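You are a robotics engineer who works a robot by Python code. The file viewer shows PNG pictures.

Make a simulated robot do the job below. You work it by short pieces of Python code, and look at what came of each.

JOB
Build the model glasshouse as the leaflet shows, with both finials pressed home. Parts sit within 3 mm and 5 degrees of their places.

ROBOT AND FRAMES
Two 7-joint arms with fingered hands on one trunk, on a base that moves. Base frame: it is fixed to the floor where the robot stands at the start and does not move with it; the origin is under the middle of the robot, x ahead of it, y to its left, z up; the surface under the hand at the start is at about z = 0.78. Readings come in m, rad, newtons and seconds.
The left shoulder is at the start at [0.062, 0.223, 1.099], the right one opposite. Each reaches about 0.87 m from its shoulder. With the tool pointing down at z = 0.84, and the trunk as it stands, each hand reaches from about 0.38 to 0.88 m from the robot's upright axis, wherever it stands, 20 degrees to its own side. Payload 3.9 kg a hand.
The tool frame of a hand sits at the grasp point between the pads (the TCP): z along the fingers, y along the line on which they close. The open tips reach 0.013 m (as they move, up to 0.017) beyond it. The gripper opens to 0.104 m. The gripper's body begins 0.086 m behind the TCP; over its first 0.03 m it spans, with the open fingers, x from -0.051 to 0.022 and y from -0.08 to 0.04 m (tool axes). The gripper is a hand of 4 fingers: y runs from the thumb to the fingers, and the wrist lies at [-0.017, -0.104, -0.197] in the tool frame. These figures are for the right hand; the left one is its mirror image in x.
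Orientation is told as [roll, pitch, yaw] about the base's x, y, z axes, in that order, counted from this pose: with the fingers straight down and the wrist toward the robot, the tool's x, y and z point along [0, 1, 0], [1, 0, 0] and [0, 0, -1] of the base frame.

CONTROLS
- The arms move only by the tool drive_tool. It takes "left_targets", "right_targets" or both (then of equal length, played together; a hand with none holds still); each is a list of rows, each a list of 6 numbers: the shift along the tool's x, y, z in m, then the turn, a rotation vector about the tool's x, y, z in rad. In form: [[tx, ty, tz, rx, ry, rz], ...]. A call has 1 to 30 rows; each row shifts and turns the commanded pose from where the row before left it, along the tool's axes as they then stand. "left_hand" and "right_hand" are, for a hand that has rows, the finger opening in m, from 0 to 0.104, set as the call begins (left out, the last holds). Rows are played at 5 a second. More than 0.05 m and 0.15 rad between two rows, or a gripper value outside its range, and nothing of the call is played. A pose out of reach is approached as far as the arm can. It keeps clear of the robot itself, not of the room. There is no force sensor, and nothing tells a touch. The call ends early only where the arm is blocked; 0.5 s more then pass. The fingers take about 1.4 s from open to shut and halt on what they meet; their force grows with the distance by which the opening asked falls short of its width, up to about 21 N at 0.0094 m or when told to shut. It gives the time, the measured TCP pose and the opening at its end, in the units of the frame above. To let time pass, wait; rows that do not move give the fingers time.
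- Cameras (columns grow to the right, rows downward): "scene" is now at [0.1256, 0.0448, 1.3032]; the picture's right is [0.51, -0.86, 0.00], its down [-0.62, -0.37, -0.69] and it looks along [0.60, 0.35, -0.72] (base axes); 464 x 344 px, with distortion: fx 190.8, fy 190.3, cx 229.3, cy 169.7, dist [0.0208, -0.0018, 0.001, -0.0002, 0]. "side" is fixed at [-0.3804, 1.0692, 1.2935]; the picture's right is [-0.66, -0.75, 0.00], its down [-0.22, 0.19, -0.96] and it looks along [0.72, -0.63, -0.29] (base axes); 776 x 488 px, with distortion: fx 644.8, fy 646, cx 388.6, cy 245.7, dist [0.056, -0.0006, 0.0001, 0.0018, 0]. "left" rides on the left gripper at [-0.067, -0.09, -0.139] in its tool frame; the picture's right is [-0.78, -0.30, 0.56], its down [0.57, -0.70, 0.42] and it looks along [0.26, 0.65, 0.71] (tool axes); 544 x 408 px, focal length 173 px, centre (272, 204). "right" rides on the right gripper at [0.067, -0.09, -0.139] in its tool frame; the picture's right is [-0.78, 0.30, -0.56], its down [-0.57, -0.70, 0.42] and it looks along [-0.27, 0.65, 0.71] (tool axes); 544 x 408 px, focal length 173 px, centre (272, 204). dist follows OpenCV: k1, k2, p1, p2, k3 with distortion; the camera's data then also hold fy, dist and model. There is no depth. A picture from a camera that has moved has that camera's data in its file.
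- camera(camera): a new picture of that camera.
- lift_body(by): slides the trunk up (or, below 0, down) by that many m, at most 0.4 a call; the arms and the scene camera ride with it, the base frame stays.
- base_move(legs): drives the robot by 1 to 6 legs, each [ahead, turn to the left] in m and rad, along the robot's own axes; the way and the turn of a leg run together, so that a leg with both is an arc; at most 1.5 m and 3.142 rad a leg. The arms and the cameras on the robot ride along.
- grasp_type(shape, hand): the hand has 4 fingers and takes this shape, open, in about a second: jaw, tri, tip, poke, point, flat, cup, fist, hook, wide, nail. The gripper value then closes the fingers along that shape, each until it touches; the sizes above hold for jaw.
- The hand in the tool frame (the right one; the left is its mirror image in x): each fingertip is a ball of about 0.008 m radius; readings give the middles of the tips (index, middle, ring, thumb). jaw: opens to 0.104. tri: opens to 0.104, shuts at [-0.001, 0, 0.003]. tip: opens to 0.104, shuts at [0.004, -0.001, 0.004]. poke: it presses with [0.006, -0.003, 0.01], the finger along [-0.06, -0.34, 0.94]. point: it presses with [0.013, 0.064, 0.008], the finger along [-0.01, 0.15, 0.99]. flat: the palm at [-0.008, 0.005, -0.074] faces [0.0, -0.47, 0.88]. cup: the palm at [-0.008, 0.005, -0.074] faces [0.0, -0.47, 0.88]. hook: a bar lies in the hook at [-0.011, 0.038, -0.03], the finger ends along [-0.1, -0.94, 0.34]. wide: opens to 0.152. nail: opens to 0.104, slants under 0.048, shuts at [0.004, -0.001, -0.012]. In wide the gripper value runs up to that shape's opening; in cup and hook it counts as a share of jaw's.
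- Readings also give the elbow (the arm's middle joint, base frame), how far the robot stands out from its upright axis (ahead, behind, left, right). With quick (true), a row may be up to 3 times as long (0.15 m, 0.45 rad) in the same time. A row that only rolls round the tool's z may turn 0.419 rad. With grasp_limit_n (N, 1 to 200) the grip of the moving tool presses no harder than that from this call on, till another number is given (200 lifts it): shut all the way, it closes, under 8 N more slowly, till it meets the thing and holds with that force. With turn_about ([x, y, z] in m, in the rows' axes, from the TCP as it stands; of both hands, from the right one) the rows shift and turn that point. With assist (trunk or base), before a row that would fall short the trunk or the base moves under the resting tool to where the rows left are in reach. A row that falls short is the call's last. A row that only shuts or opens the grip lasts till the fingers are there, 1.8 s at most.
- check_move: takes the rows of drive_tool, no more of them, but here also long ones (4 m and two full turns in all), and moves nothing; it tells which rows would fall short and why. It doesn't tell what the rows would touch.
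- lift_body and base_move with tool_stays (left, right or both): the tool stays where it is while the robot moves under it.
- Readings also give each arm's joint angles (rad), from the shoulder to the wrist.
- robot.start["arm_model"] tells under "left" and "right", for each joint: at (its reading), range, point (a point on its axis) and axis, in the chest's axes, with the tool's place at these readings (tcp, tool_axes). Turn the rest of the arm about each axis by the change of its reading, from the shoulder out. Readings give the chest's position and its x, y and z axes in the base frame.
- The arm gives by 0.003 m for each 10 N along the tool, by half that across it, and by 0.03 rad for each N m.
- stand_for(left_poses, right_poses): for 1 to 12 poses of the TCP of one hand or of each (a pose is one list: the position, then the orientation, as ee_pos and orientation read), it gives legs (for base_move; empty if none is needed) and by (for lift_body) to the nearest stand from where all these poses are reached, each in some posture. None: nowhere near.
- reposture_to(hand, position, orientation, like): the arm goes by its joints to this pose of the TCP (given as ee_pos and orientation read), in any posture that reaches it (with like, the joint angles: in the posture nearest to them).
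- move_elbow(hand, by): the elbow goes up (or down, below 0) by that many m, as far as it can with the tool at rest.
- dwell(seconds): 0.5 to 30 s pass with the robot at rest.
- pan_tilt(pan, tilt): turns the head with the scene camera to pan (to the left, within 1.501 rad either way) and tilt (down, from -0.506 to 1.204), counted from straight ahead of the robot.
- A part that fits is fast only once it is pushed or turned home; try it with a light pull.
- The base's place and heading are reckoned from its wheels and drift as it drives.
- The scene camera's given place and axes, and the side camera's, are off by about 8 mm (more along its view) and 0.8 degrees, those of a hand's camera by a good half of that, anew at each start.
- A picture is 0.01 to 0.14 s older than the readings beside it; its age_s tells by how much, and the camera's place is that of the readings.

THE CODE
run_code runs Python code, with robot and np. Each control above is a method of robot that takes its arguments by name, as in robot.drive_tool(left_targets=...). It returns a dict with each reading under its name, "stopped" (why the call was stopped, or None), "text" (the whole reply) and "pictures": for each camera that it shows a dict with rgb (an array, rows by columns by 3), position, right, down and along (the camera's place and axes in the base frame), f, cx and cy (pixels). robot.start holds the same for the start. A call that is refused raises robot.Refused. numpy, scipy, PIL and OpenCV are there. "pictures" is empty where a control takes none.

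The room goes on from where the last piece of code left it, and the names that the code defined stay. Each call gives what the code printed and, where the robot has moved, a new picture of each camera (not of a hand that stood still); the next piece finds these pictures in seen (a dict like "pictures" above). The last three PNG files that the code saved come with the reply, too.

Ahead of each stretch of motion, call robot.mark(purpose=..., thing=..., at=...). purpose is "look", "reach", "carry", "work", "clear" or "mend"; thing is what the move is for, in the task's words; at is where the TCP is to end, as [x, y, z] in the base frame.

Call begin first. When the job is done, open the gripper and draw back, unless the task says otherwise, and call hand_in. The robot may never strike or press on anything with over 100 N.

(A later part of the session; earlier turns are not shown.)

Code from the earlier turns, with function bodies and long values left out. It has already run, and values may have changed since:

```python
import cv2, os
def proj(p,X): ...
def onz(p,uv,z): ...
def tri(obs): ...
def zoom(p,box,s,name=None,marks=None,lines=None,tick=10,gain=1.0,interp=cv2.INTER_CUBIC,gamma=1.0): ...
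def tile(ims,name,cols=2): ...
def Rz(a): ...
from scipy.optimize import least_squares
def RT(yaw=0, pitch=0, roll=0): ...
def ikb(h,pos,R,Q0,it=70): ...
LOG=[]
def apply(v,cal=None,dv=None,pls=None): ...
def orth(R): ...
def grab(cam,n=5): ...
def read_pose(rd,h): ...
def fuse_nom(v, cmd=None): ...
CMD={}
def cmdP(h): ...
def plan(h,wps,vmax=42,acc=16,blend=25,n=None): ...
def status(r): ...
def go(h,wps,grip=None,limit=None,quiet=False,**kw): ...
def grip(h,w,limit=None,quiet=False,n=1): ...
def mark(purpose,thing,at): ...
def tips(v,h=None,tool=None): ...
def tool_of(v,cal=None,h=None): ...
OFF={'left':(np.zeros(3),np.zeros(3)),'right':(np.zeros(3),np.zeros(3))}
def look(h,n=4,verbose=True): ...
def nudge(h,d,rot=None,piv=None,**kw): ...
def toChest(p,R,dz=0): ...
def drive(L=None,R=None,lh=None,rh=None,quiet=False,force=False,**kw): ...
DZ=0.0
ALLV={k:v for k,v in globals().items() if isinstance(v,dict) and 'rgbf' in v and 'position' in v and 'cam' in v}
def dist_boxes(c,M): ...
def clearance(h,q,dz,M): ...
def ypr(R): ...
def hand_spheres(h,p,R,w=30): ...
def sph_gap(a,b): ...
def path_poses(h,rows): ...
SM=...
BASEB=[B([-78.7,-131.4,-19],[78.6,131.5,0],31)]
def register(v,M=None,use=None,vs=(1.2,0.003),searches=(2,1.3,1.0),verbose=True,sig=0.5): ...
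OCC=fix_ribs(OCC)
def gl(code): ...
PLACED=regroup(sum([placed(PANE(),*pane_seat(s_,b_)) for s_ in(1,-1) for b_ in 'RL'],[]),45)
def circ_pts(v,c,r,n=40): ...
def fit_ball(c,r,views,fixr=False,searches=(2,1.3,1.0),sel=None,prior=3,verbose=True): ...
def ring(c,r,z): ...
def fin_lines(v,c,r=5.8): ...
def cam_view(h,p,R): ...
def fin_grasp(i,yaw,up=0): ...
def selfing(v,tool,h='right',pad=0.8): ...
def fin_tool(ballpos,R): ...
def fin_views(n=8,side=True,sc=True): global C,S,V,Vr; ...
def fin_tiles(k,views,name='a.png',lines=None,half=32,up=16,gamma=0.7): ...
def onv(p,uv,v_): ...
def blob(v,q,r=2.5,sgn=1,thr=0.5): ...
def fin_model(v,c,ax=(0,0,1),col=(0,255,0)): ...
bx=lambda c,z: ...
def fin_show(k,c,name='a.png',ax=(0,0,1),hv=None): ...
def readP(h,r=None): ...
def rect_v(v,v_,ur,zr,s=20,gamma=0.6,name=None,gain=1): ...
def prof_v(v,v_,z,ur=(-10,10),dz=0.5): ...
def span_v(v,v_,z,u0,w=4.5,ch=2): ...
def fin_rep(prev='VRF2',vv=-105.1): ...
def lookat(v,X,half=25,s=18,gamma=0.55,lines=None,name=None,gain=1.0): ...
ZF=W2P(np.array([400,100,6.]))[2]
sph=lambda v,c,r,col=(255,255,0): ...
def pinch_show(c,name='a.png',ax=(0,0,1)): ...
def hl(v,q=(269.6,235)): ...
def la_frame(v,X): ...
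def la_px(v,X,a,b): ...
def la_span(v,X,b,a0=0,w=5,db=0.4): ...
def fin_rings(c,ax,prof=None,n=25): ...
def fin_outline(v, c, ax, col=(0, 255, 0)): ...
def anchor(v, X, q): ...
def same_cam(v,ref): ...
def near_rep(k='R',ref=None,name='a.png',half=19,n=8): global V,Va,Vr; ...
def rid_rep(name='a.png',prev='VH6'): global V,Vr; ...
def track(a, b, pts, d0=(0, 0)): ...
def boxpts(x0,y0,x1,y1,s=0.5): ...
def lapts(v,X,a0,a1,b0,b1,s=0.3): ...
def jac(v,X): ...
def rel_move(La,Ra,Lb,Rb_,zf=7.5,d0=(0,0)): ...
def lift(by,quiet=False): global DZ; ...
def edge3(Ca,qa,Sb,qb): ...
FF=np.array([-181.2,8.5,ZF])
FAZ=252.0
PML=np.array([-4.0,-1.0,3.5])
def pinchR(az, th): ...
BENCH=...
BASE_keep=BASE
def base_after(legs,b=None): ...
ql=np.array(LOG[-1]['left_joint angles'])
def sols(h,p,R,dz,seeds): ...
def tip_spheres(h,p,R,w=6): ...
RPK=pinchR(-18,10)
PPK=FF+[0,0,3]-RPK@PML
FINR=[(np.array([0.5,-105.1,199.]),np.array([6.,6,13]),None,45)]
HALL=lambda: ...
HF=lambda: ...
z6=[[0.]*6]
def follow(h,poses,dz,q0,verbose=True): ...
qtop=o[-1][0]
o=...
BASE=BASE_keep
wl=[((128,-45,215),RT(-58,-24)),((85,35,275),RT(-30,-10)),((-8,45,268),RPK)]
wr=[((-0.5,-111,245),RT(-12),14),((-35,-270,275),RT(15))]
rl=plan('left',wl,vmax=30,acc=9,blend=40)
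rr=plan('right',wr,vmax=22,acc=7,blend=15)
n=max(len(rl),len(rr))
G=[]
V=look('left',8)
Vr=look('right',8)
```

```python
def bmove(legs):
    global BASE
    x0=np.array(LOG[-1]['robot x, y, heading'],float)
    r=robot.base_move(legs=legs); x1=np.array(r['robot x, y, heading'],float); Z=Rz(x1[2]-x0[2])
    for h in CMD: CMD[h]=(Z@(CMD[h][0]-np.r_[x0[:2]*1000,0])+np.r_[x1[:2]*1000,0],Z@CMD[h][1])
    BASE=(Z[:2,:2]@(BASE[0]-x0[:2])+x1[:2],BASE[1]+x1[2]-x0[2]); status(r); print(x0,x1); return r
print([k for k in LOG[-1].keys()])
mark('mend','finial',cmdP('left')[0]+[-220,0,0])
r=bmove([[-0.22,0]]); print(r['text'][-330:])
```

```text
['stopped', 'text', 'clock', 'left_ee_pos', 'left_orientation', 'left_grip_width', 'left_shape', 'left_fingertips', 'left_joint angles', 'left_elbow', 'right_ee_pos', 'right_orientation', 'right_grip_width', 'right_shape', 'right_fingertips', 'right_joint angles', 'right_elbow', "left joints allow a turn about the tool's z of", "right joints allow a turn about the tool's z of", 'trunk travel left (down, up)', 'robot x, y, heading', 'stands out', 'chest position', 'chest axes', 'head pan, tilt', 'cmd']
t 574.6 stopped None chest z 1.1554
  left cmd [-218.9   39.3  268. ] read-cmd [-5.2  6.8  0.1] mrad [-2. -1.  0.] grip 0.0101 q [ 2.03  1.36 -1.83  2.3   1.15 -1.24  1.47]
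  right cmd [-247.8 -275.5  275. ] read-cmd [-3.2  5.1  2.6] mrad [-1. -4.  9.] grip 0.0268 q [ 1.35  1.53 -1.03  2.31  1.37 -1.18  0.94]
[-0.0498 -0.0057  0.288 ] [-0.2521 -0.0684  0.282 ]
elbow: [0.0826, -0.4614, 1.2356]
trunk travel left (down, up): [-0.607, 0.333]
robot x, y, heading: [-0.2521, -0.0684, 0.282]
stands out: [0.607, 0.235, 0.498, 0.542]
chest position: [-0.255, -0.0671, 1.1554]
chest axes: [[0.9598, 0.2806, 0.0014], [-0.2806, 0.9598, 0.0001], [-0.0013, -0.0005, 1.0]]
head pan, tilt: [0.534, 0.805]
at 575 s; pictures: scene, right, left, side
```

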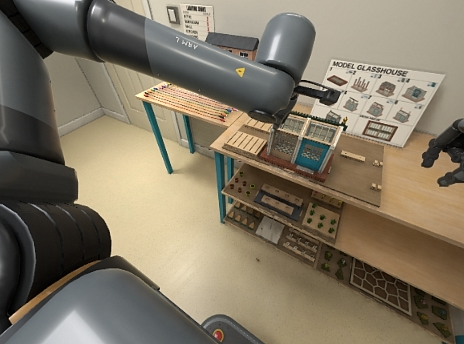

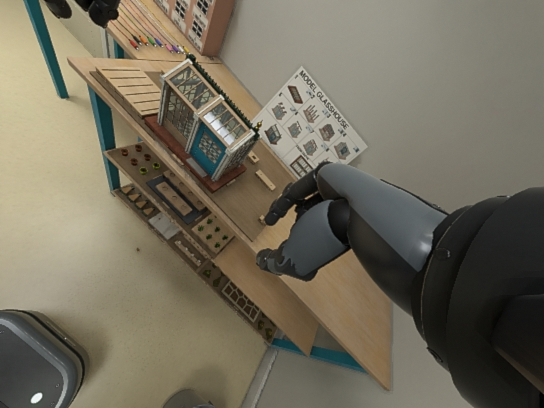

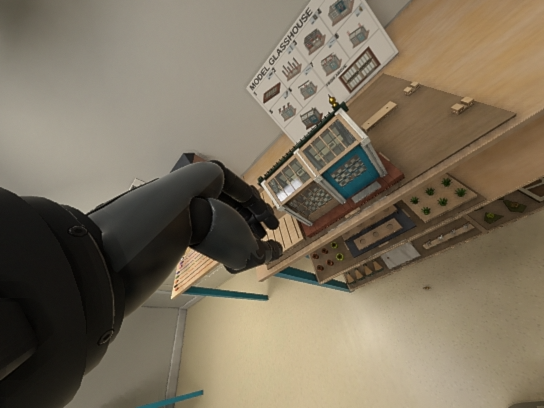

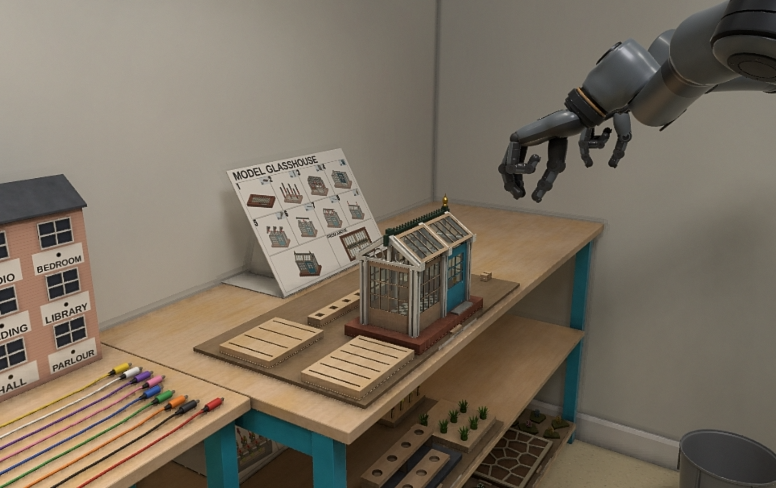

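```python
def resync(prev,r):
    global BASE
    for h in CMD:
        p0,R0c=read_pose(prev,h); p1,R1c=read_pose(r,h); pc,Rc=prev['cmd'][h]
        CMD[h]=(p1-(p0-pc),orth(R1c@R0c.T@Rc))
    ax=r['chest axes'][0]; BASE=(np.array(r['chest position'][:2]),np.arctan2(ax[1],ax[0])+0.0006)
resync(LOG[-2],LOG[-1]); print(cmdP('left')[0],BASE)
mark('mend','finial',cmdP('left')[0]+[0,0,-590])
lift(-400); lift(-190)
r=robot.grasp_type(shape='tip',hand='left'); status(r); print(r['left_fingertips'],r['stands out'],r['trunk travel left (down, up)'])
def hview(h,n=8):
    v=grab(h,n); fuse_nom(v); v.update(apply(v)); return v
V=hview('left',12); C=grab('scene',12); Vr=hview('right',12)
ims=[]
for v in (V,C,Vr):
    q=proj(v,FF)[0]; print(q); ims.append(zoom(v,(q[0]-14,q[1]-14,q[0]+14,q[1]+14),20,tick=5,gamma=0.9,marks=q))
tile(ims,'a.png',3)
```

```text
[-222.0748   45.1065  269.5   ] (array([-0.255 , -0.0671]), np.float64(0.28502612429254054))
t 580.1 stopped None chest z 0.7541
  left cmd [-222.1   45.1 -130.5] read-cmd [-0.2  1.1 -1.7] mrad [-2. -1. -5.] grip 0.0101 q [ 2.04  1.36 -1.83  2.3   1.15 -1.24  1.47]
  right cmd [-250.2 -272.9 -123.7] read-cmd [0.3 3.9 0.9] mrad [ 1. -3.  1.] grip 0.0268 q [ 1.35  1.53 -1.02  2.31  1.38 -1.18  0.94]
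t 582.9 stopped None chest z 0.5652
  left cmd [-222.1   45.1 -320.5] read-cmd [ 0.6  2.1 -2. ] mrad [-3.  1. -5.] grip 0.0101 q [ 2.03  1.36 -1.83  2.3   1.15 -1.24  1.47]
  right cmd [-250.2 -272.9 -313.7] read-cmd [ 0.3  4.3 -0.5] mrad [ 0. -1.  3.] grip 0.0268 q [ 1.35  1.53 -1.03  2.31  1.37 -1.18  0.94]
t 583.8 stopped None chest z 0.5651
  left cmd [-222.1   45.1 -320.5] read-cmd [ 0.5  2.2 -2.4] mrad [-3.  1. -5.] grip 0.0982 q [ 2.03  1.36 -1.83  2.3   1.15 -1.24  1.47]
  right cmd [-250.2 -272.9 -313.7] read-cmd [ 0.2  4.3 -1. ] mrad [ 0. -1.  1.] grip 0.0268 q [ 1.35  1.53 -1.04  2.31  1.37 -1.18  0.94]
[[-0.012, 0.0567, 0.0031], [0.0109, -0.0041, -0.0432], [0.0303, -0.0071, -0.0531], [0.0009, -0.059, 0.0008]] [0.625, 0.235, 0.498, 0.542] [-0.017, 0.923]
[395.85   266.5646]
[269.9826 213.7056]
[138.4092 205.2136]
at 584 s; pictures: scene, right, left, side, a.png
```

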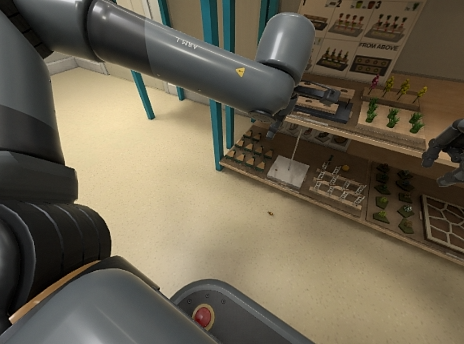

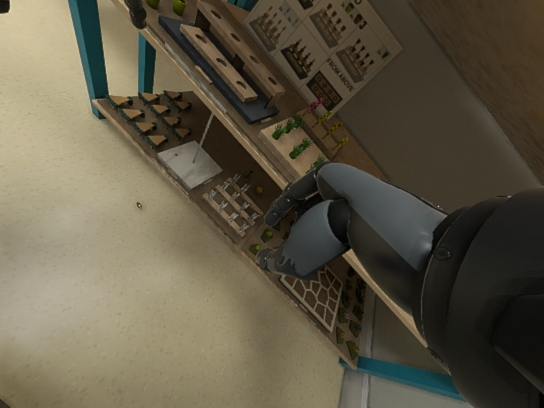

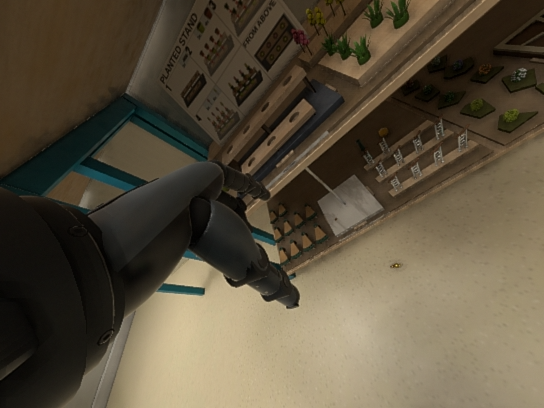

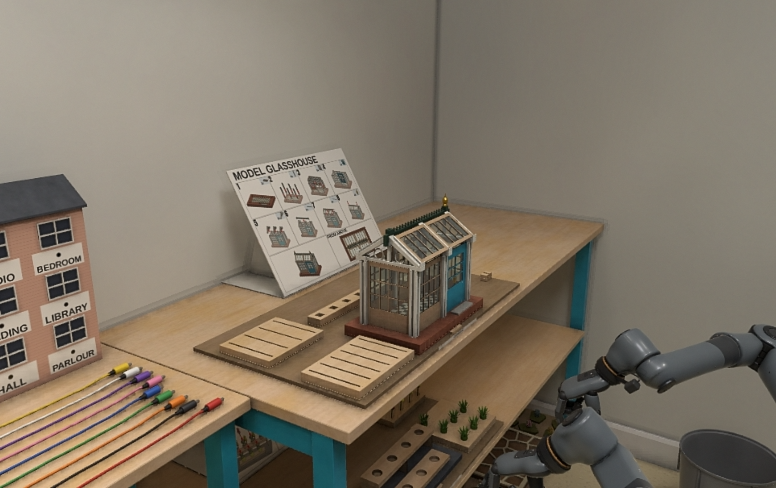

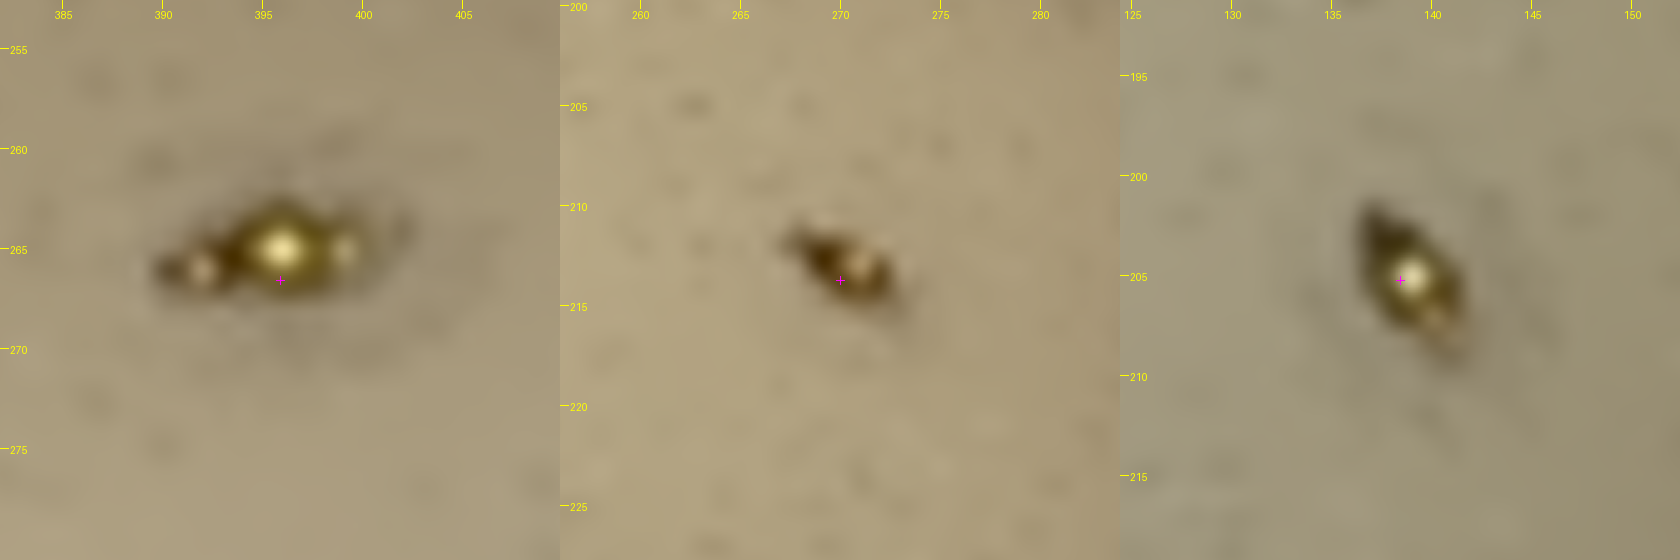

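```python
X_,e=tri([(V,(396,265.3)),(Vr,(138.9,205.3)),(C,(270.8,213.2))]); print(X_,e)
a_=onz(V,[(396,265.3),(389.7,266.1),(402,264.7)],ZF); print(a_); FF=np.r_[(a_[0][:2]+onz(Vr,[(138.9,205.3)],ZF)[0][:2])/2,ZF]; print(FF)
PPK=FF+[0,0,3]-RPK@PML; OFF['left']=(np.zeros(3),np.zeros(3))
wl=[((-215,35,-620),RPK),(PPK+[0,0,50],RPK,14)]
rl=plan('left',wl,vmax=40,acc=12,blend=60); ql=np.array(LOG[-1]['left_joint angles'])
o=follow('left',path_poses('left',rl),DZ,ql); print(len(rl),[round(m,2) if e<0.002 else -1 for q,e,m in o][::3],min(min(clearance('left',q,DZ,BENCH).values()) for q,e,m in o))
print(min(min(dist_boxes(c,BENCH)-r_ for c,r_ in tip_spheres('left',p_,R_,60)) for p_,R_ in path_poses('left',rl)))
mark('mend','finial',PPK)
drive(L=rl,lh=24)
V=hview('left',12); C=grab('scene',12); Vr=hview('right',12); ims=[]
for v,h_ in ((V,24),(C,14),(Vr,14)):
    q=proj(v,FF)[0]; ims.append(zoom(v,(q[0]-h_,q[1]-h_,q[0]+h_,q[1]+h_),290/h_,tick=5,gamma=0.8,marks=q))
tile(ims,'a.png',3)
```

```text
[-180.755     5.7007 -800.3707] [array([0.2, 0.3]), array([ 0.3, -0.3]), array([0. , 0.1])]
[[-178.5198    6.2425 -805.9256]
 [-173.9994   21.2244 -805.9256]
 [-183.026    -7.267  -805.9256]]
[-179.4476    6.879  -805.9256]
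21 [np.float64(0.23), np.float64(0.23), np.float64(0.35), np.float64(0.55), np.float64(0.69), np.float64(0.83), np.float64(0.91)] 131
46.45926208118544
t 588.8 stopped None chest z 0.567
  left cmd [-179.1   10.3 -748.8] read-cmd [-0.2 -0.8 -3. ] mrad [-3.  1. -6.] grip 0.0247 q [ 1.21  0.61 -2.09  1.45  0.31 -0.92  2.06]
  right cmd [-250.2 -272.9 -313.7] read-cmd [ 0.2  4.3 -0.7] mrad [ 0. -1.  1.] grip 0.0268 q [ 1.35  1.53 -1.04  2.32  1.37 -1.18  0.94]
at 589 s; pictures: scene, left, side, a.png
```

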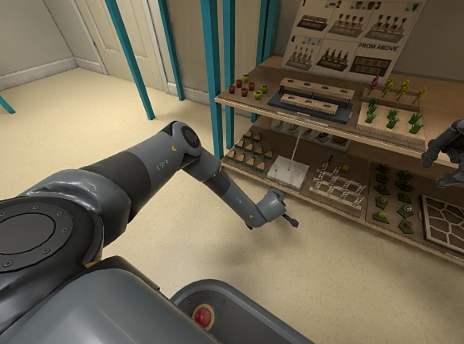

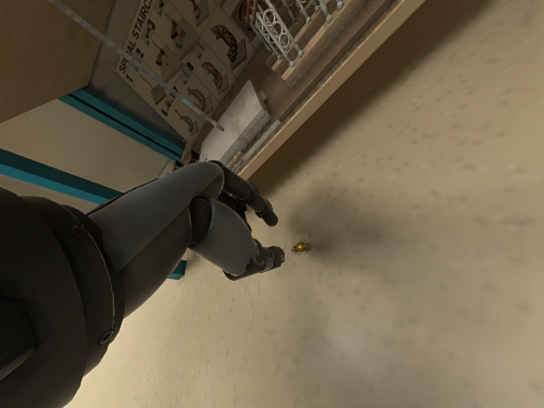

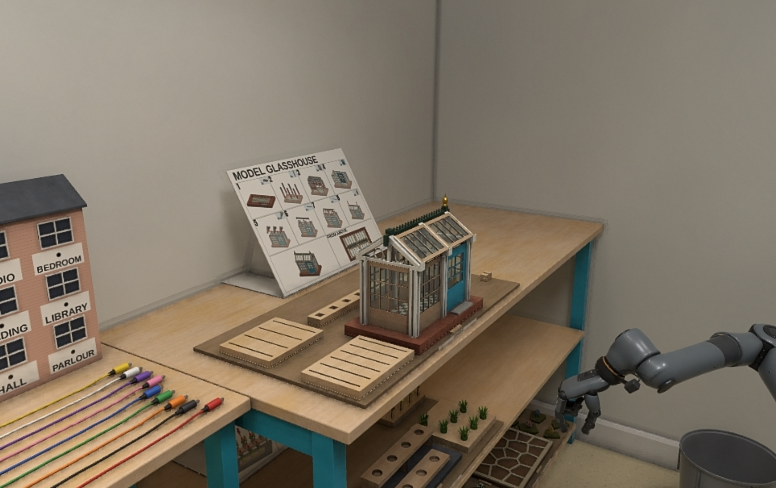

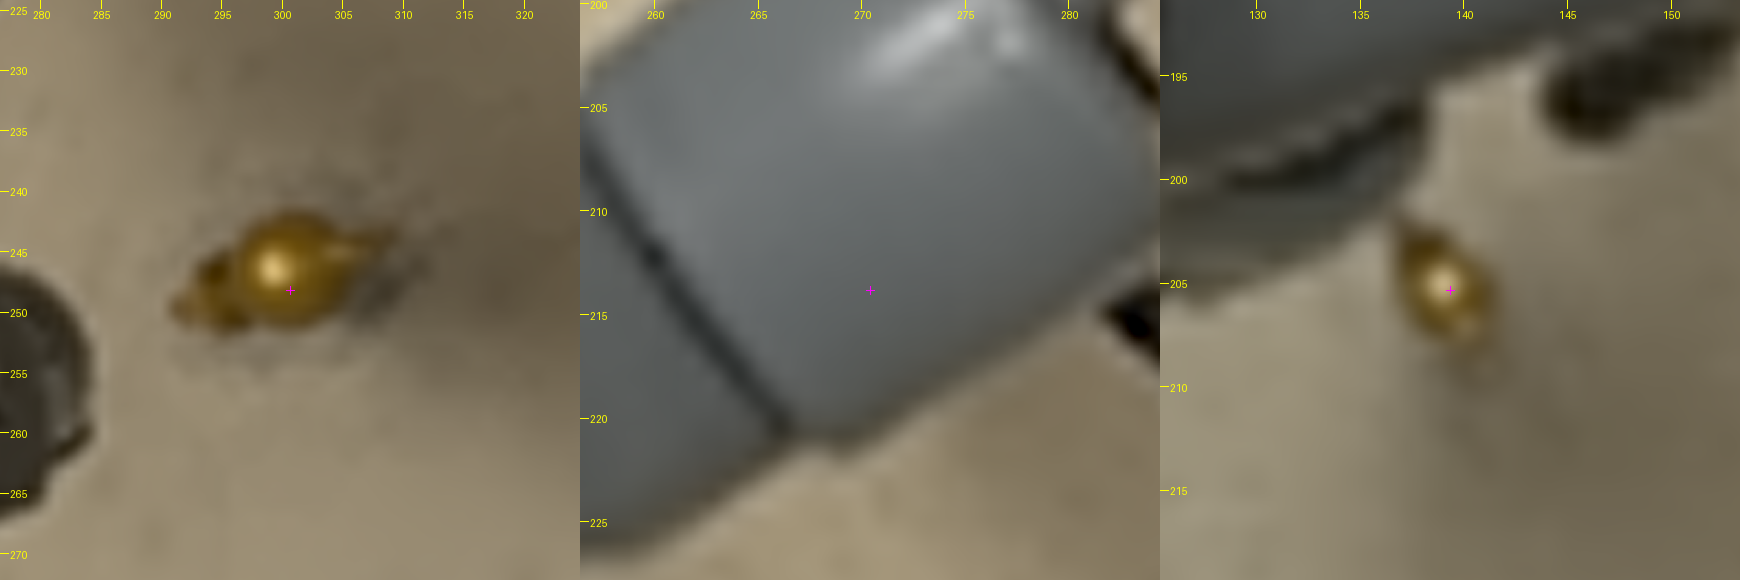

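```python
ALLV['VK0']=V
cb_,r_=fit_ball(onz(V,[(300.7,246.5)],ZF)[0],5.8,[V],fixr=True,prior=1.0); qb=proj(V,cb_)[0]; FF=onz(V,[qb],ZF)[0]; print(qb,FF)
def fit_axis(v,c,qs,qp,el=10):
    def res(x):
        ax=np.array([np.cos(x[0])*np.cos(x[1]),np.sin(x[0])*np.cos(x[1]),np.sin(x[1])]); return np.r_[proj(v,c-16*ax)[0]-qs,proj(v,c+14.3*ax)[0]-qp,(x[1]-np.radians(el))*3]
    r_=least_squares(res,[np.radians(FAZ),np.radians(el)]); x=r_.x; print(np.degrees(x),np.round(r_.fun,2)); return np.array([np.cos(x[0])*np.cos(x[1]),np.sin(x[0])*np.cos(x[1]),np.sin(x[1])])
FAX=fit_axis(V,FF,(291.9,249.6),(309.5,243.5))
tp=tips(V,'left'); print(np.round(tp,1),(tp[0]+tp[3])/2,V['read']['left_fingertips'],'tool',tool_of(V)[0],readP('left'))
zoom(V,(262,212,322,272),14,'a.png',tick=5,gamma=0.8,lines=[fin_outline(V,FF,FAX),sph(V,tp[0],8),sph(V,tp[3],8)])
```

```text
ball [-177.88    6.   -805.23    5.81] [(22, 0.16)]
[300.4543 246.5516] [-177.4737    6.3753 -805.9256]
[253.0305   9.8503] [-0.29  0.01 -0.33  0.03 -0.01]
[[-159.5    3.2 -755.7]
 [-187.1   13.1 -705.7]
 [-193.3   30.7 -695.9]
 [-199.4    8.4 -757.1]] [-179.4319    5.7995 -756.3986] [[-0.0079, 0.0192, 0.0045], [0.0111, -0.0029, -0.0456], [0.0303, -0.0071, -0.0531], [-0.0002, -0.0203, 0.0032]] tool [-179.5048    9.2426 -751.9639] [-179.2966    9.52   -751.8256]
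at 589 s; pictures: a.png
```

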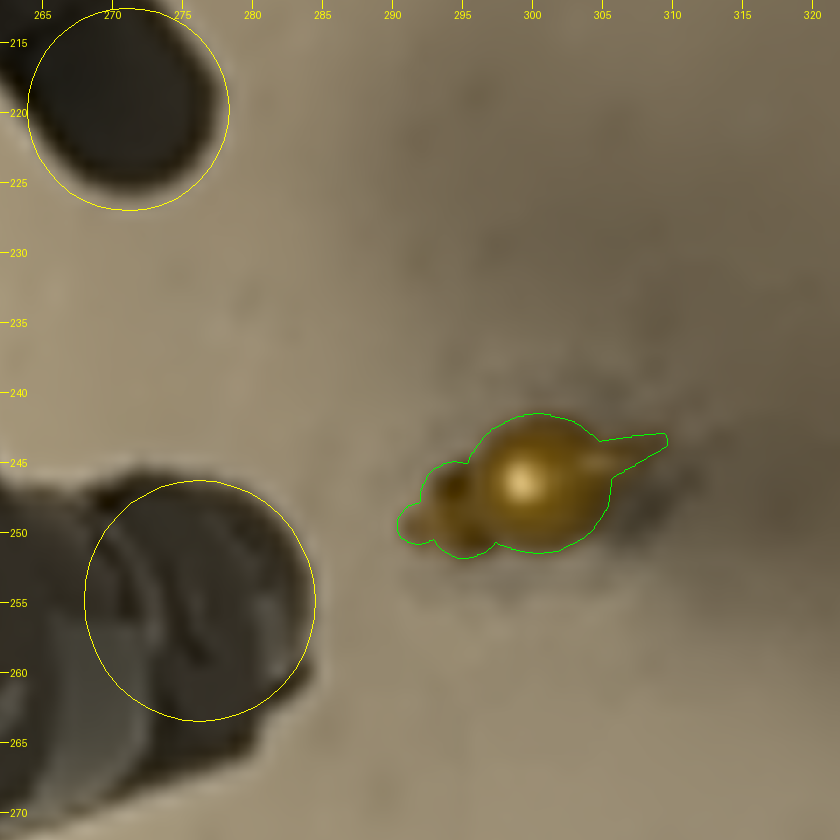

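```python
p_,R_=cmdP('left'); d_=np.array([2.2,0.5,-38.5])
go('left',[(p_+[2.2,0.5,-20],R_),(p_+d_,R_)],vmax=10,acc=4,blend=8)
def floor_rep(name='a.png'):
    global V,FF
    V=hview('left',12); tp=tips(V,'left'); m_=(tp[0]+tp[3])/2
    cb_,r_=fit_ball(FF,5.8,[V],fixr=True,prior=1.0,verbose=False); V['qb']=proj(V,cb_)[0]; F2=onz(V,[V['qb']],ZF)[0]
    print('ball',np.round(F2,2),'mid',np.round(m_,2),'mid-ball',np.round(m_-F2,2),'tips',np.round(tp[[0,3]],1),V['read']['left_fingertips'],V['read']['left_grip_width'])
    q=V['qb']; b=(q[0]-28,q[1]-28,q[0]+28,q[1]+28)
    tile([zoom(V,b,13,tick=5,gamma=0.65),zoom(V,b,13,tick=5,gamma=0.65,lines=[fin_outline(V,F2,FAX),sph(V,tp[0],7.5),sph(V,tp[3],7.5),np.array([tp[0],tp[3]])])],name); return F2,m_
ALLV['VK0']['qb']=qb
F2,m_=floor_rep(); ALLV['VK1']=V
print(tri([(ALLV['VK0'],qb),(V,V['qb'])]))
```

```text
t 590.6 stopped None chest z 0.5636
  left cmd [-176.9   10.8 -787.3] read-cmd [-1.2  0.2 -1.9] mrad [-3.  1. -6.] grip 0.0247 q [ 1.15  0.53 -2.11  1.31  0.28 -0.86  2.1 ]
  right cmd [-250.2 -272.9 -313.7] read-cmd [ 0.2  4.3 -0.7] mrad [ 0. -1.  1.] grip 0.0268 q [ 1.36  1.53 -1.03  2.31  1.38 -1.18  0.94]
ball [-177.42    7.29 -805.93] mid [-177.9     7.25 -793.72] mid-ball [-0.49 -0.04 12.2 ] tips [[-157.9    4.7 -793. ]
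 [-197.9    9.8 -794.4]] [[-0.0079, 0.0192, 0.0045], [0.0111, -0.0029, -0.0456], [0.0303, -0.0071, -0.0531], [-0.0002, -0.0203, 0.0032]] 0.0247
(array([-179.626 ,    4.8089, -802.5802]), [array([-0.1,  0.2]), array([ 0.1, -0.3])])
at 591 s; pictures: scene, left, side, a.png
```

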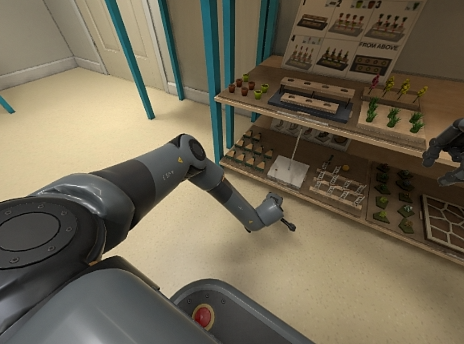

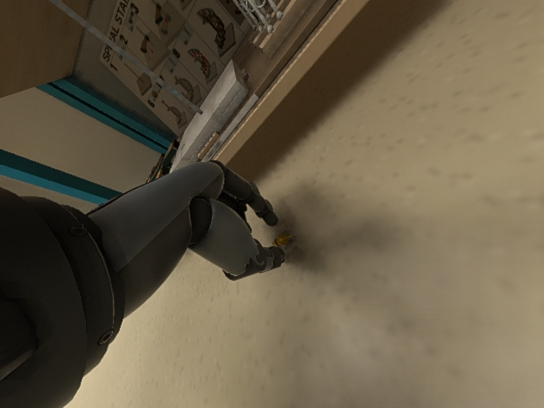

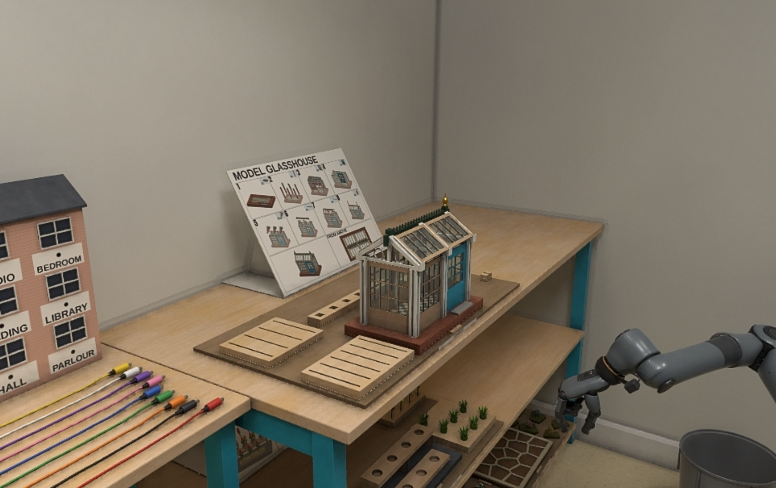

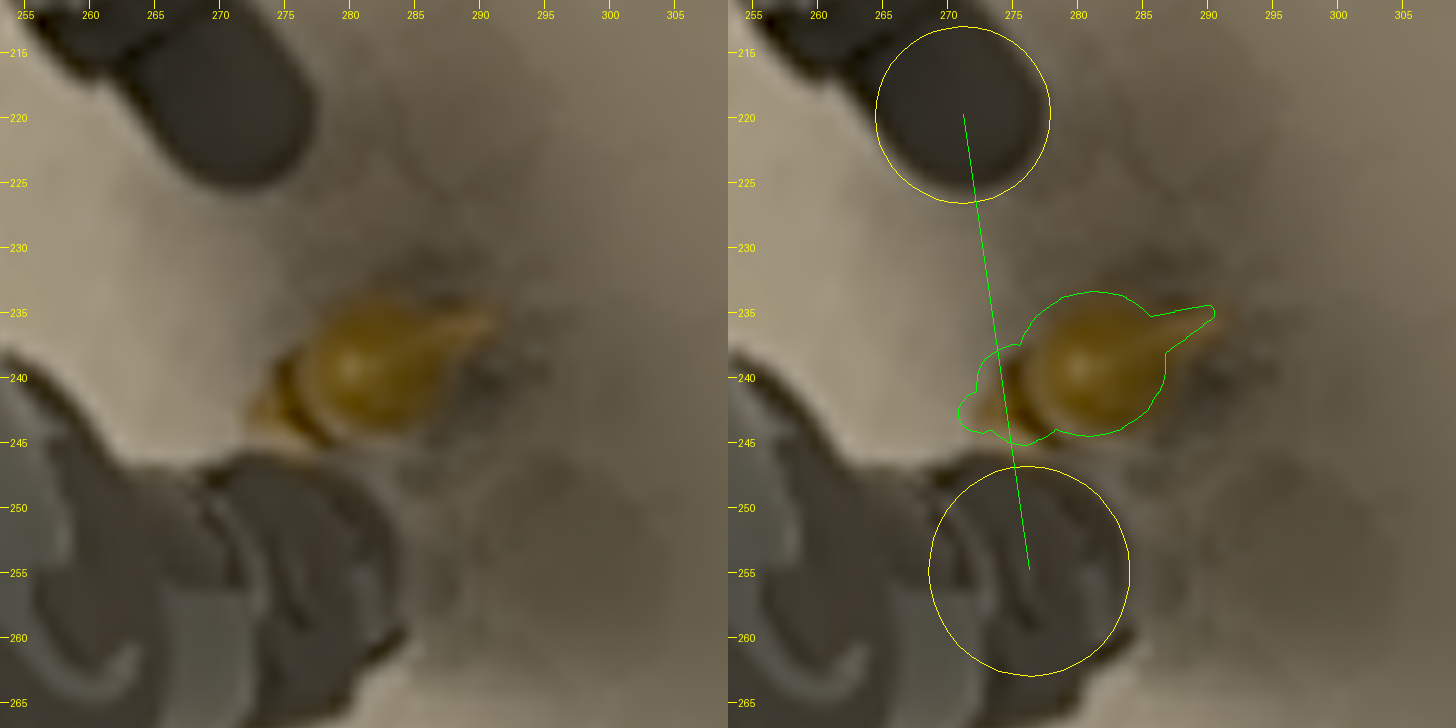

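```python
def sil_mask(v,c,ax,box,s=8):
    x0,y0,x1,y1=box; m=np.zeros(((y1-y0)*s,(x1-x0)*s),np.uint8); R_=[(proj(v,X)-[x0-0.5,y0-0.5])*s-0.5 for X in fin_rings(c,ax)]
    for a,b in zip(R_[:-1],R_[1:]): cv2.fillConvexPoly(m,cv2.convexHull((np.r_[a,b]*16).astype(np.int32)),255,shift=4)
    return cv2.GaussianBlur(cv2.resize(m.astype(np.float32)/255,(x1-x0,y1-y0),interpolation=cv2.INTER_AREA),(0,0),0.8)
def chroma(v,box):
    x0,y0,x1,y1=box; a=v['rgbf'][y0:y1,x0:x1]; return (a[...,0]-a[...,2])/(a[...,0]+a[...,2]+10)
def fit_sil(v,c,ax,half=15):
    q=proj(v,c)[0]; box=(int(q[0])-half,int(q[1])-half,int(q[0])+half,int(q[1])+half); ch=chroma(v,box); ch=np.clip(ch,np.median(ch),np.percentile(ch,93)); d,e1,e2,L=la_frame(v,c)
    def cost(x):
        m=sil_mask(v,c+x[0]*e1+x[1]*e2,ax,box); return -np.corrcoef(m.ravel(),ch.ravel())[0,1]
    from scipy.optimize import minimize
    r_=minimize(cost,[0,0],method='Nelder-Mead',options={'initial_simplex':[[0,0],[0.8,0],[0,0.8]],'xatol':0.02,'fatol':1e-5}); return proj(v,c+r_.x[0]*e1+r_.x[1]*e2)[0],-r_.fun
for k in ('VK0','VK1'):
    v=ALLV[k]; c=onz(v,[v['qb']],ZF)[0]; v['qb'],sc=fit_sil(v,c,FAX); print(k,v['qb'],sc,onz(v,[v['qb']],ZF)[0])
print(tri([(ALLV[k],ALLV[k]['qb']) for k in ('VK0','VK1')]))
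F2=onz(V,[V['qb']],ZF)[0]; print(m_-F2)
q=V['qb']; b=(q[0]-18,q[1]-18,q[0]+18,q[1]+18); zoom(V,b,20,'a.png',tick=5,gamma=0.65,lines=[fin_outline(V,F2,FAX)])
```

```text
VK0 [301.0192 246.4221] 0.9785054106772627 [-177.7321    5.5805 -805.9256]
VK1 [282.5491 238.891 ] 0.9687718487270733 [-178.4221    5.4242 -805.9256]
(array([-176.0636,    7.3552, -809.0337]), [array([-0. ,  0.1]), array([ 0.1, -0.2])])
[ 0.5198  1.8301 12.204 ]
at 591 s; pictures: a.png
```

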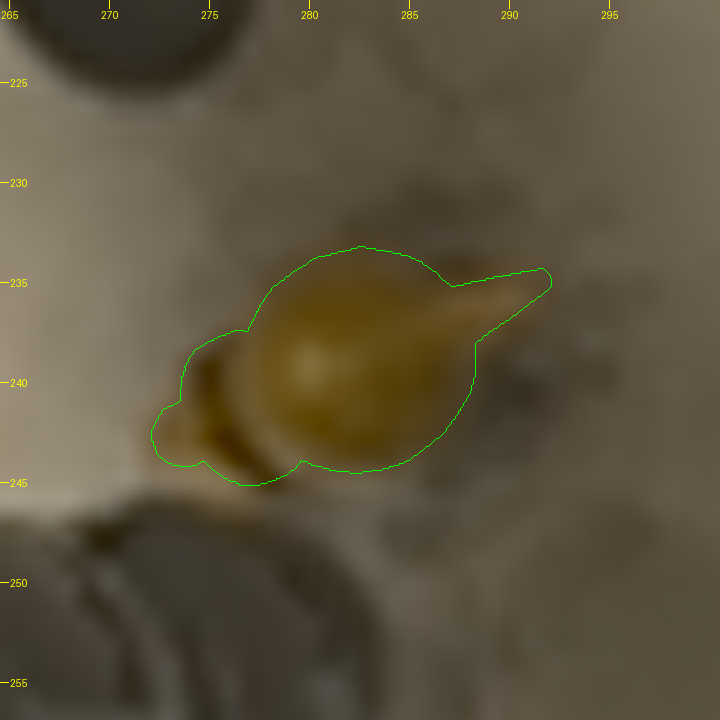

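```python
nudge('left',[-0.3,-0.8,-9.3],vmax=3,acc=2)
F2,m_=floor_rep(); ALLV['VK2']=V
q_,sc=fit_sil(V,F2,FAX,12); print(q_,V['qb'],sc,m_-onz(V,[q_+[-0.5,0.3]],ZF)[0])
```

```text
t 592.1 stopped None chest z 0.5637
  left cmd [-177.2   10.  -796.6] read-cmd [0.4 0.7 0.8] mrad [-3.  1. -6.] grip 0.0253 q [ 1.13  0.51 -2.11  1.27  0.28 -0.85  2.1 ]
  right cmd [-250.2 -272.9 -313.7] read-cmd [-0.1  4.3 -0.5] mrad [ 1. -3.  1.] grip 0.0268 q [ 1.36  1.53 -1.03  2.31  1.37 -1.18  0.94]
ball [-176.72    7.21 -805.93] mid [-177.15    7.47 -800.26] mid-ball [-0.43  0.26  5.67] tips [[-156.7    4.5 -799.4]
 [-197.6   10.4 -801.1]] [[-0.0079, 0.0192, 0.0045], [0.0111, -0.0029, -0.0456], [0.0303, -0.0071, -0.0531], [0.0006, -0.0212, 0.0036]] 0.0253
[278.3391 237.4178] [277.2029 237.7769] 0.9471222814590201 [-0.0161  1.0762  5.6663]
at 592 s; pictures: scene, left, side, a.png
```

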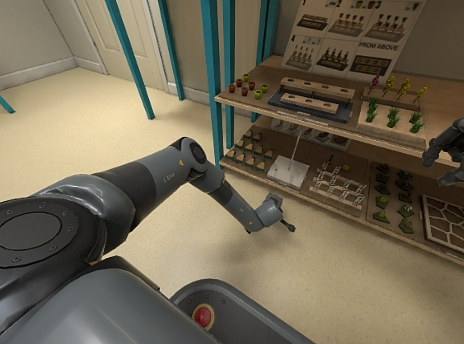

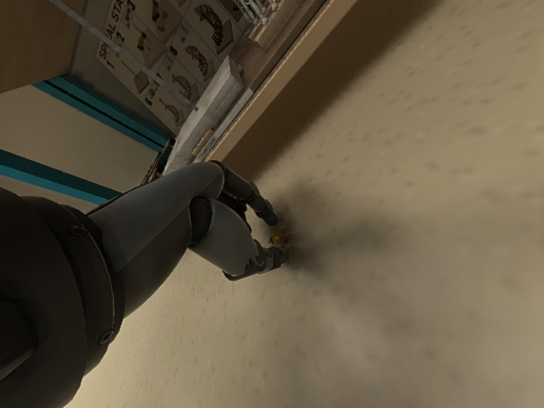

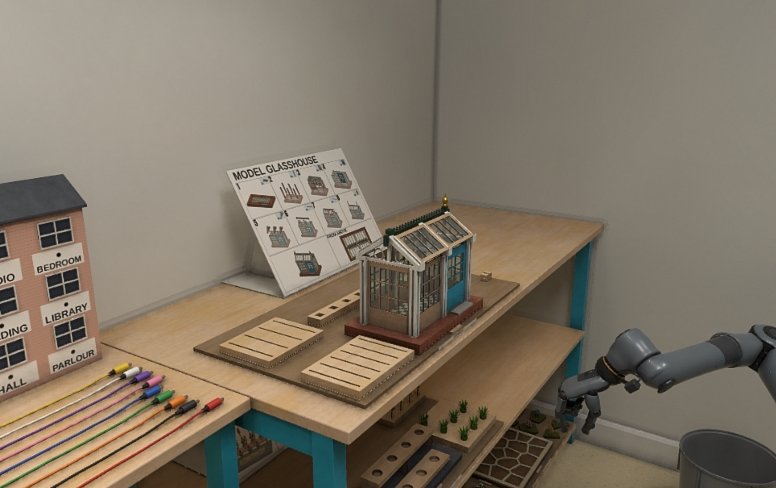

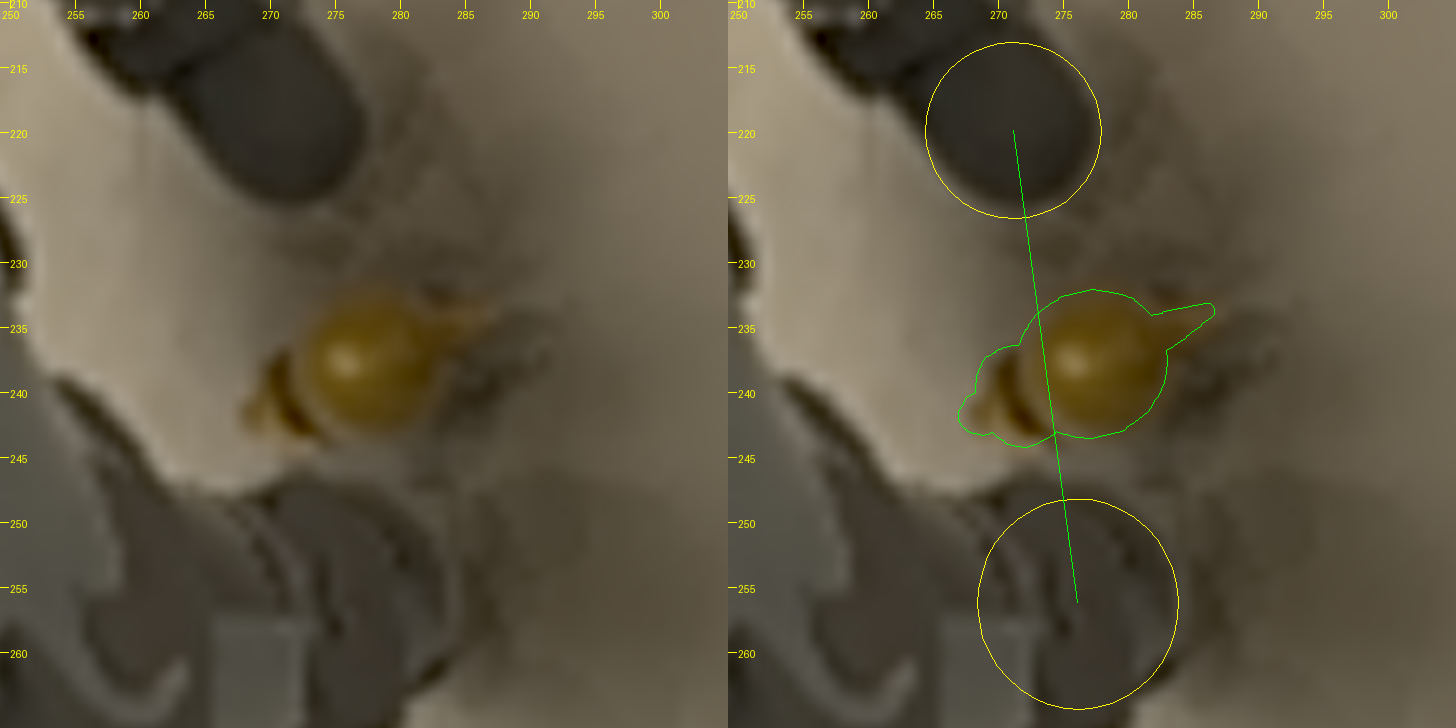

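```python
zc_tip=readP('left')[2]
nudge('left',[0,0,22],vmax=8,acc=4,quiet=True)
r=robot.grasp_type(shape='nail',hand='left'); status(r); print(r['left_fingertips'],r['left_grip_width'])
r=grip('left',19); print(r['left_fingertips'],r['left_grip_width'])
F2,m_=floor_rep(); ALLV['VK3']=V
zoom(V,(215,170,315,280),9,'b.png',gamma=0.5)
```

```text
t 594.4 stopped None chest z 0.5636
  left cmd [-177.2   10.  -774.6] read-cmd [-0.4  0.3 -4.4] mrad [-3.  1. -6.] grip 0.0954 q [ 1.17  0.56 -2.09  1.36  0.29 -0.89  2.08]
  right cmd [-250.2 -272.9 -313.7] read-cmd [ 0.2  4.3 -0.7] mrad [ 0. -1.  1.] grip 0.0268 q [ 1.36  1.53 -1.03  2.31  1.38 -1.18  0.94]
[[-0.012, 0.0549, 0.0049], [0.0111, -0.0029, -0.0456], [0.0303, -0.0071, -0.0531], [0.001, -0.0592, 0.0021]] 0.0954
t 597.2 stopped None chest z 0.5636
  left cmd [-177.2   10.  -774.6] read-cmd [-0.4  0.3 -4.4] mrad [-3.  1. -6.] grip 0.0195 q [ 1.17  0.56 -2.09  1.36  0.29 -0.89  2.08]
  right cmd [-250.2 -272.9 -313.7] read-cmd [ 0.2  4.3 -0.7] mrad [ 0. -1.  1.] grip 0.0268 q [ 1.36  1.53 -1.03  2.31  1.38 -1.18  0.94]
[[-0.008, 0.0135, -0.0126], [0.011, -0.0036, -0.0469], [0.0297, -0.0065, -0.0551], [-0.0015, -0.0186, -0.0137]] 0.0195
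ball [-178.1     5.01 -805.93] mid [-180.37    2.98 -766.12] mid-ball [-2.28 -2.03 39.81] tips [[-164.1    0.8 -765.6]
 [-196.6    5.2 -766.6]] [[-0.008, 0.0135, -0.0126], [0.011, -0.0036, -0.0469], [0.0297, -0.0065, -0.0551], [-0.0015, -0.0186, -0.0137]] 0.0195
at 597 s; pictures: scene, left, side, a.png, b.png
```

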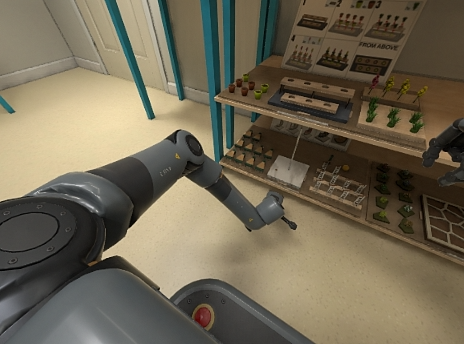

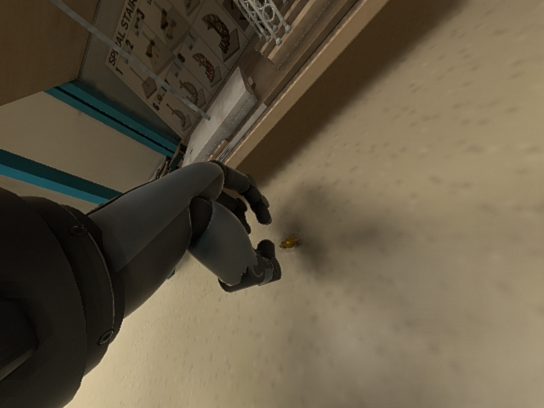

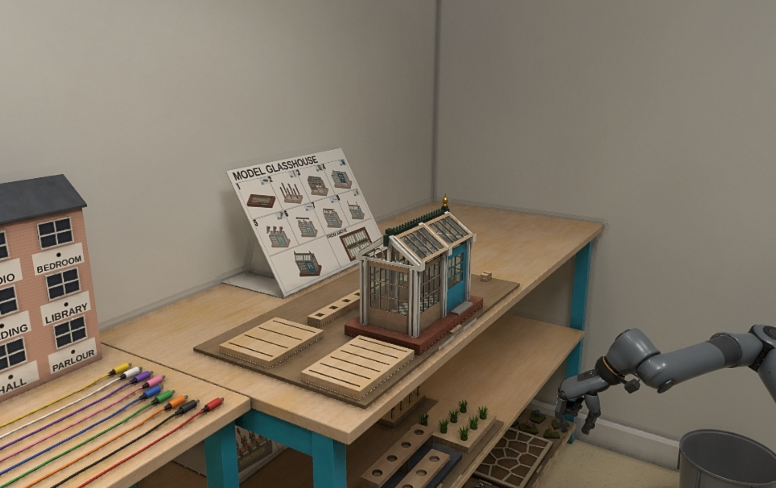

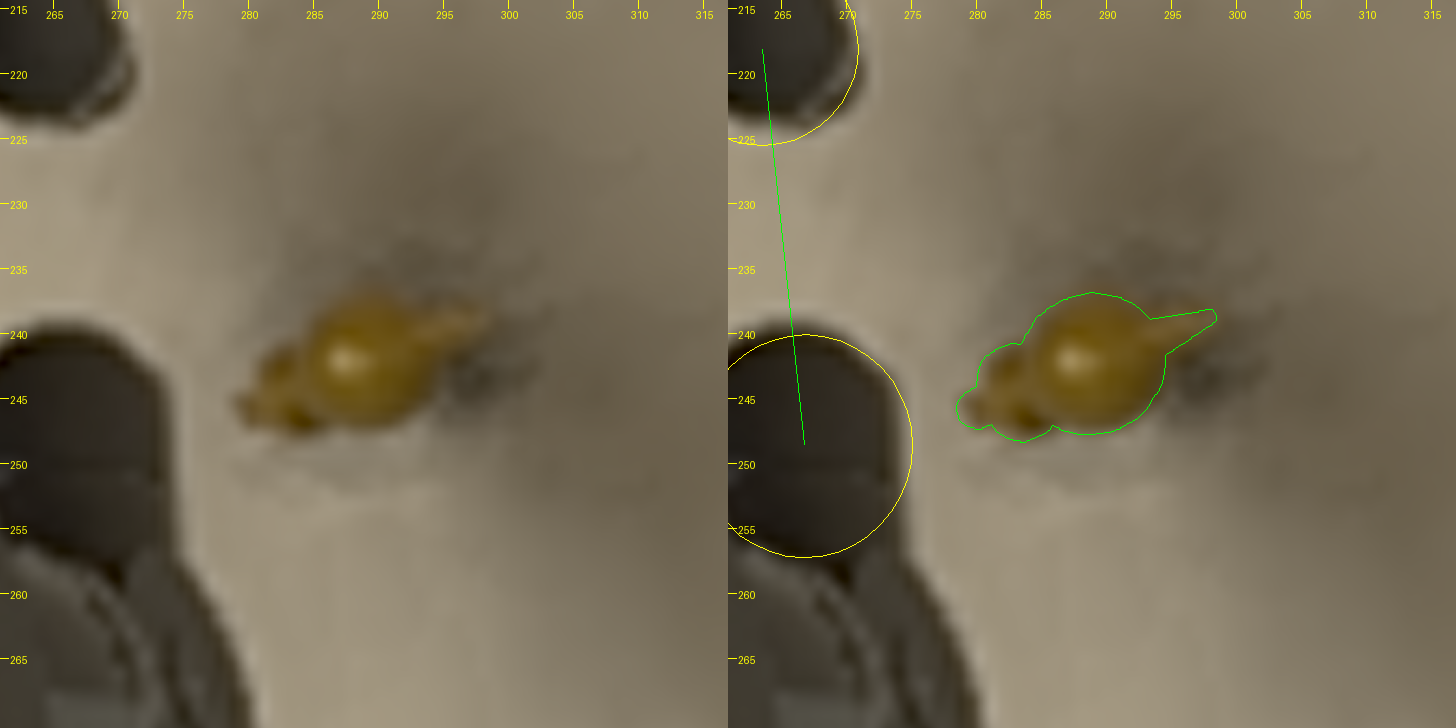

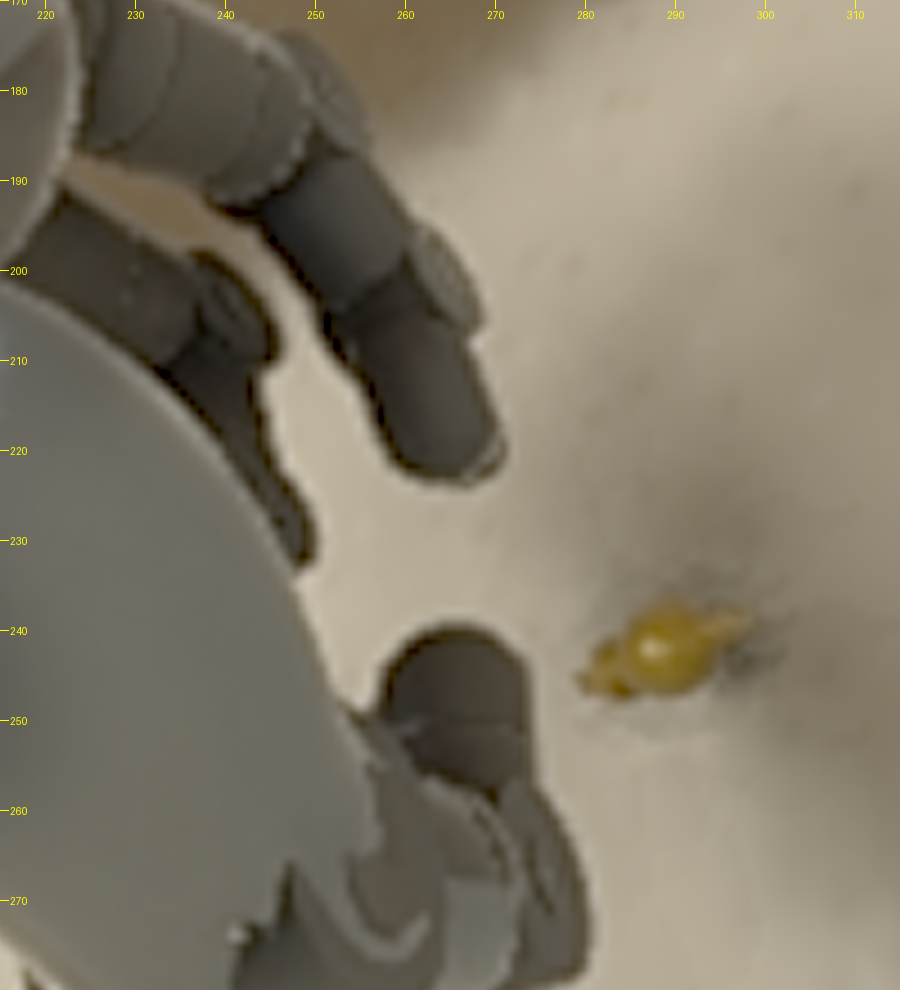

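```python
p_,R_=cmdP('left')
go('left',[(p_+[2.2,1.7,-15],R_),(p_+[2.2,1.7,-33],R_)],vmax=9,acc=4,blend=8)
F2,m_=floor_rep(); ALLV['VK4']=V
q_,sc=fit_sil(V,F2,FAX,12); print(q_,V['qb'],sc,m_-onz(V,[q_+[-0.5,0.3]],ZF)[0])
```

```text
t 598.9 stopped None chest z 0.5646
  left cmd [-175.    11.7 -807.6] read-cmd [ 1.6  2.6 -3.1] mrad [-3.  1. -6.] grip 0.019 q [ 1.09  0.48 -2.1   1.2   0.26 -0.82  2.1 ]
  right cmd [-250.2 -272.9 -313.7] read-cmd [ 0.2  4.3 -0.7] mrad [ 0. -1.  1.] grip 0.0268 q [ 1.35  1.53 -1.04  2.31  1.37 -1.18  0.94]
ball [-176.94    7.79 -805.93] mid [-176.51    7.39 -799.01] mid-ball [ 0.42 -0.4   6.92] tips [[-159.6    3.7 -798.6]
 [-193.4   11.  -799.5]] [[-0.009, 0.0158, -0.0119], [0.0119, -0.0025, -0.046], [0.0298, -0.0068, -0.0539], [0.0005, -0.0175, -0.0128]] 0.019
[271.2746 233.8885] [269.4359 234.1503] 0.880939014282912 [1.4788 1.2304 6.9165]
at 599 s; pictures: scene, left, side, a.png
```

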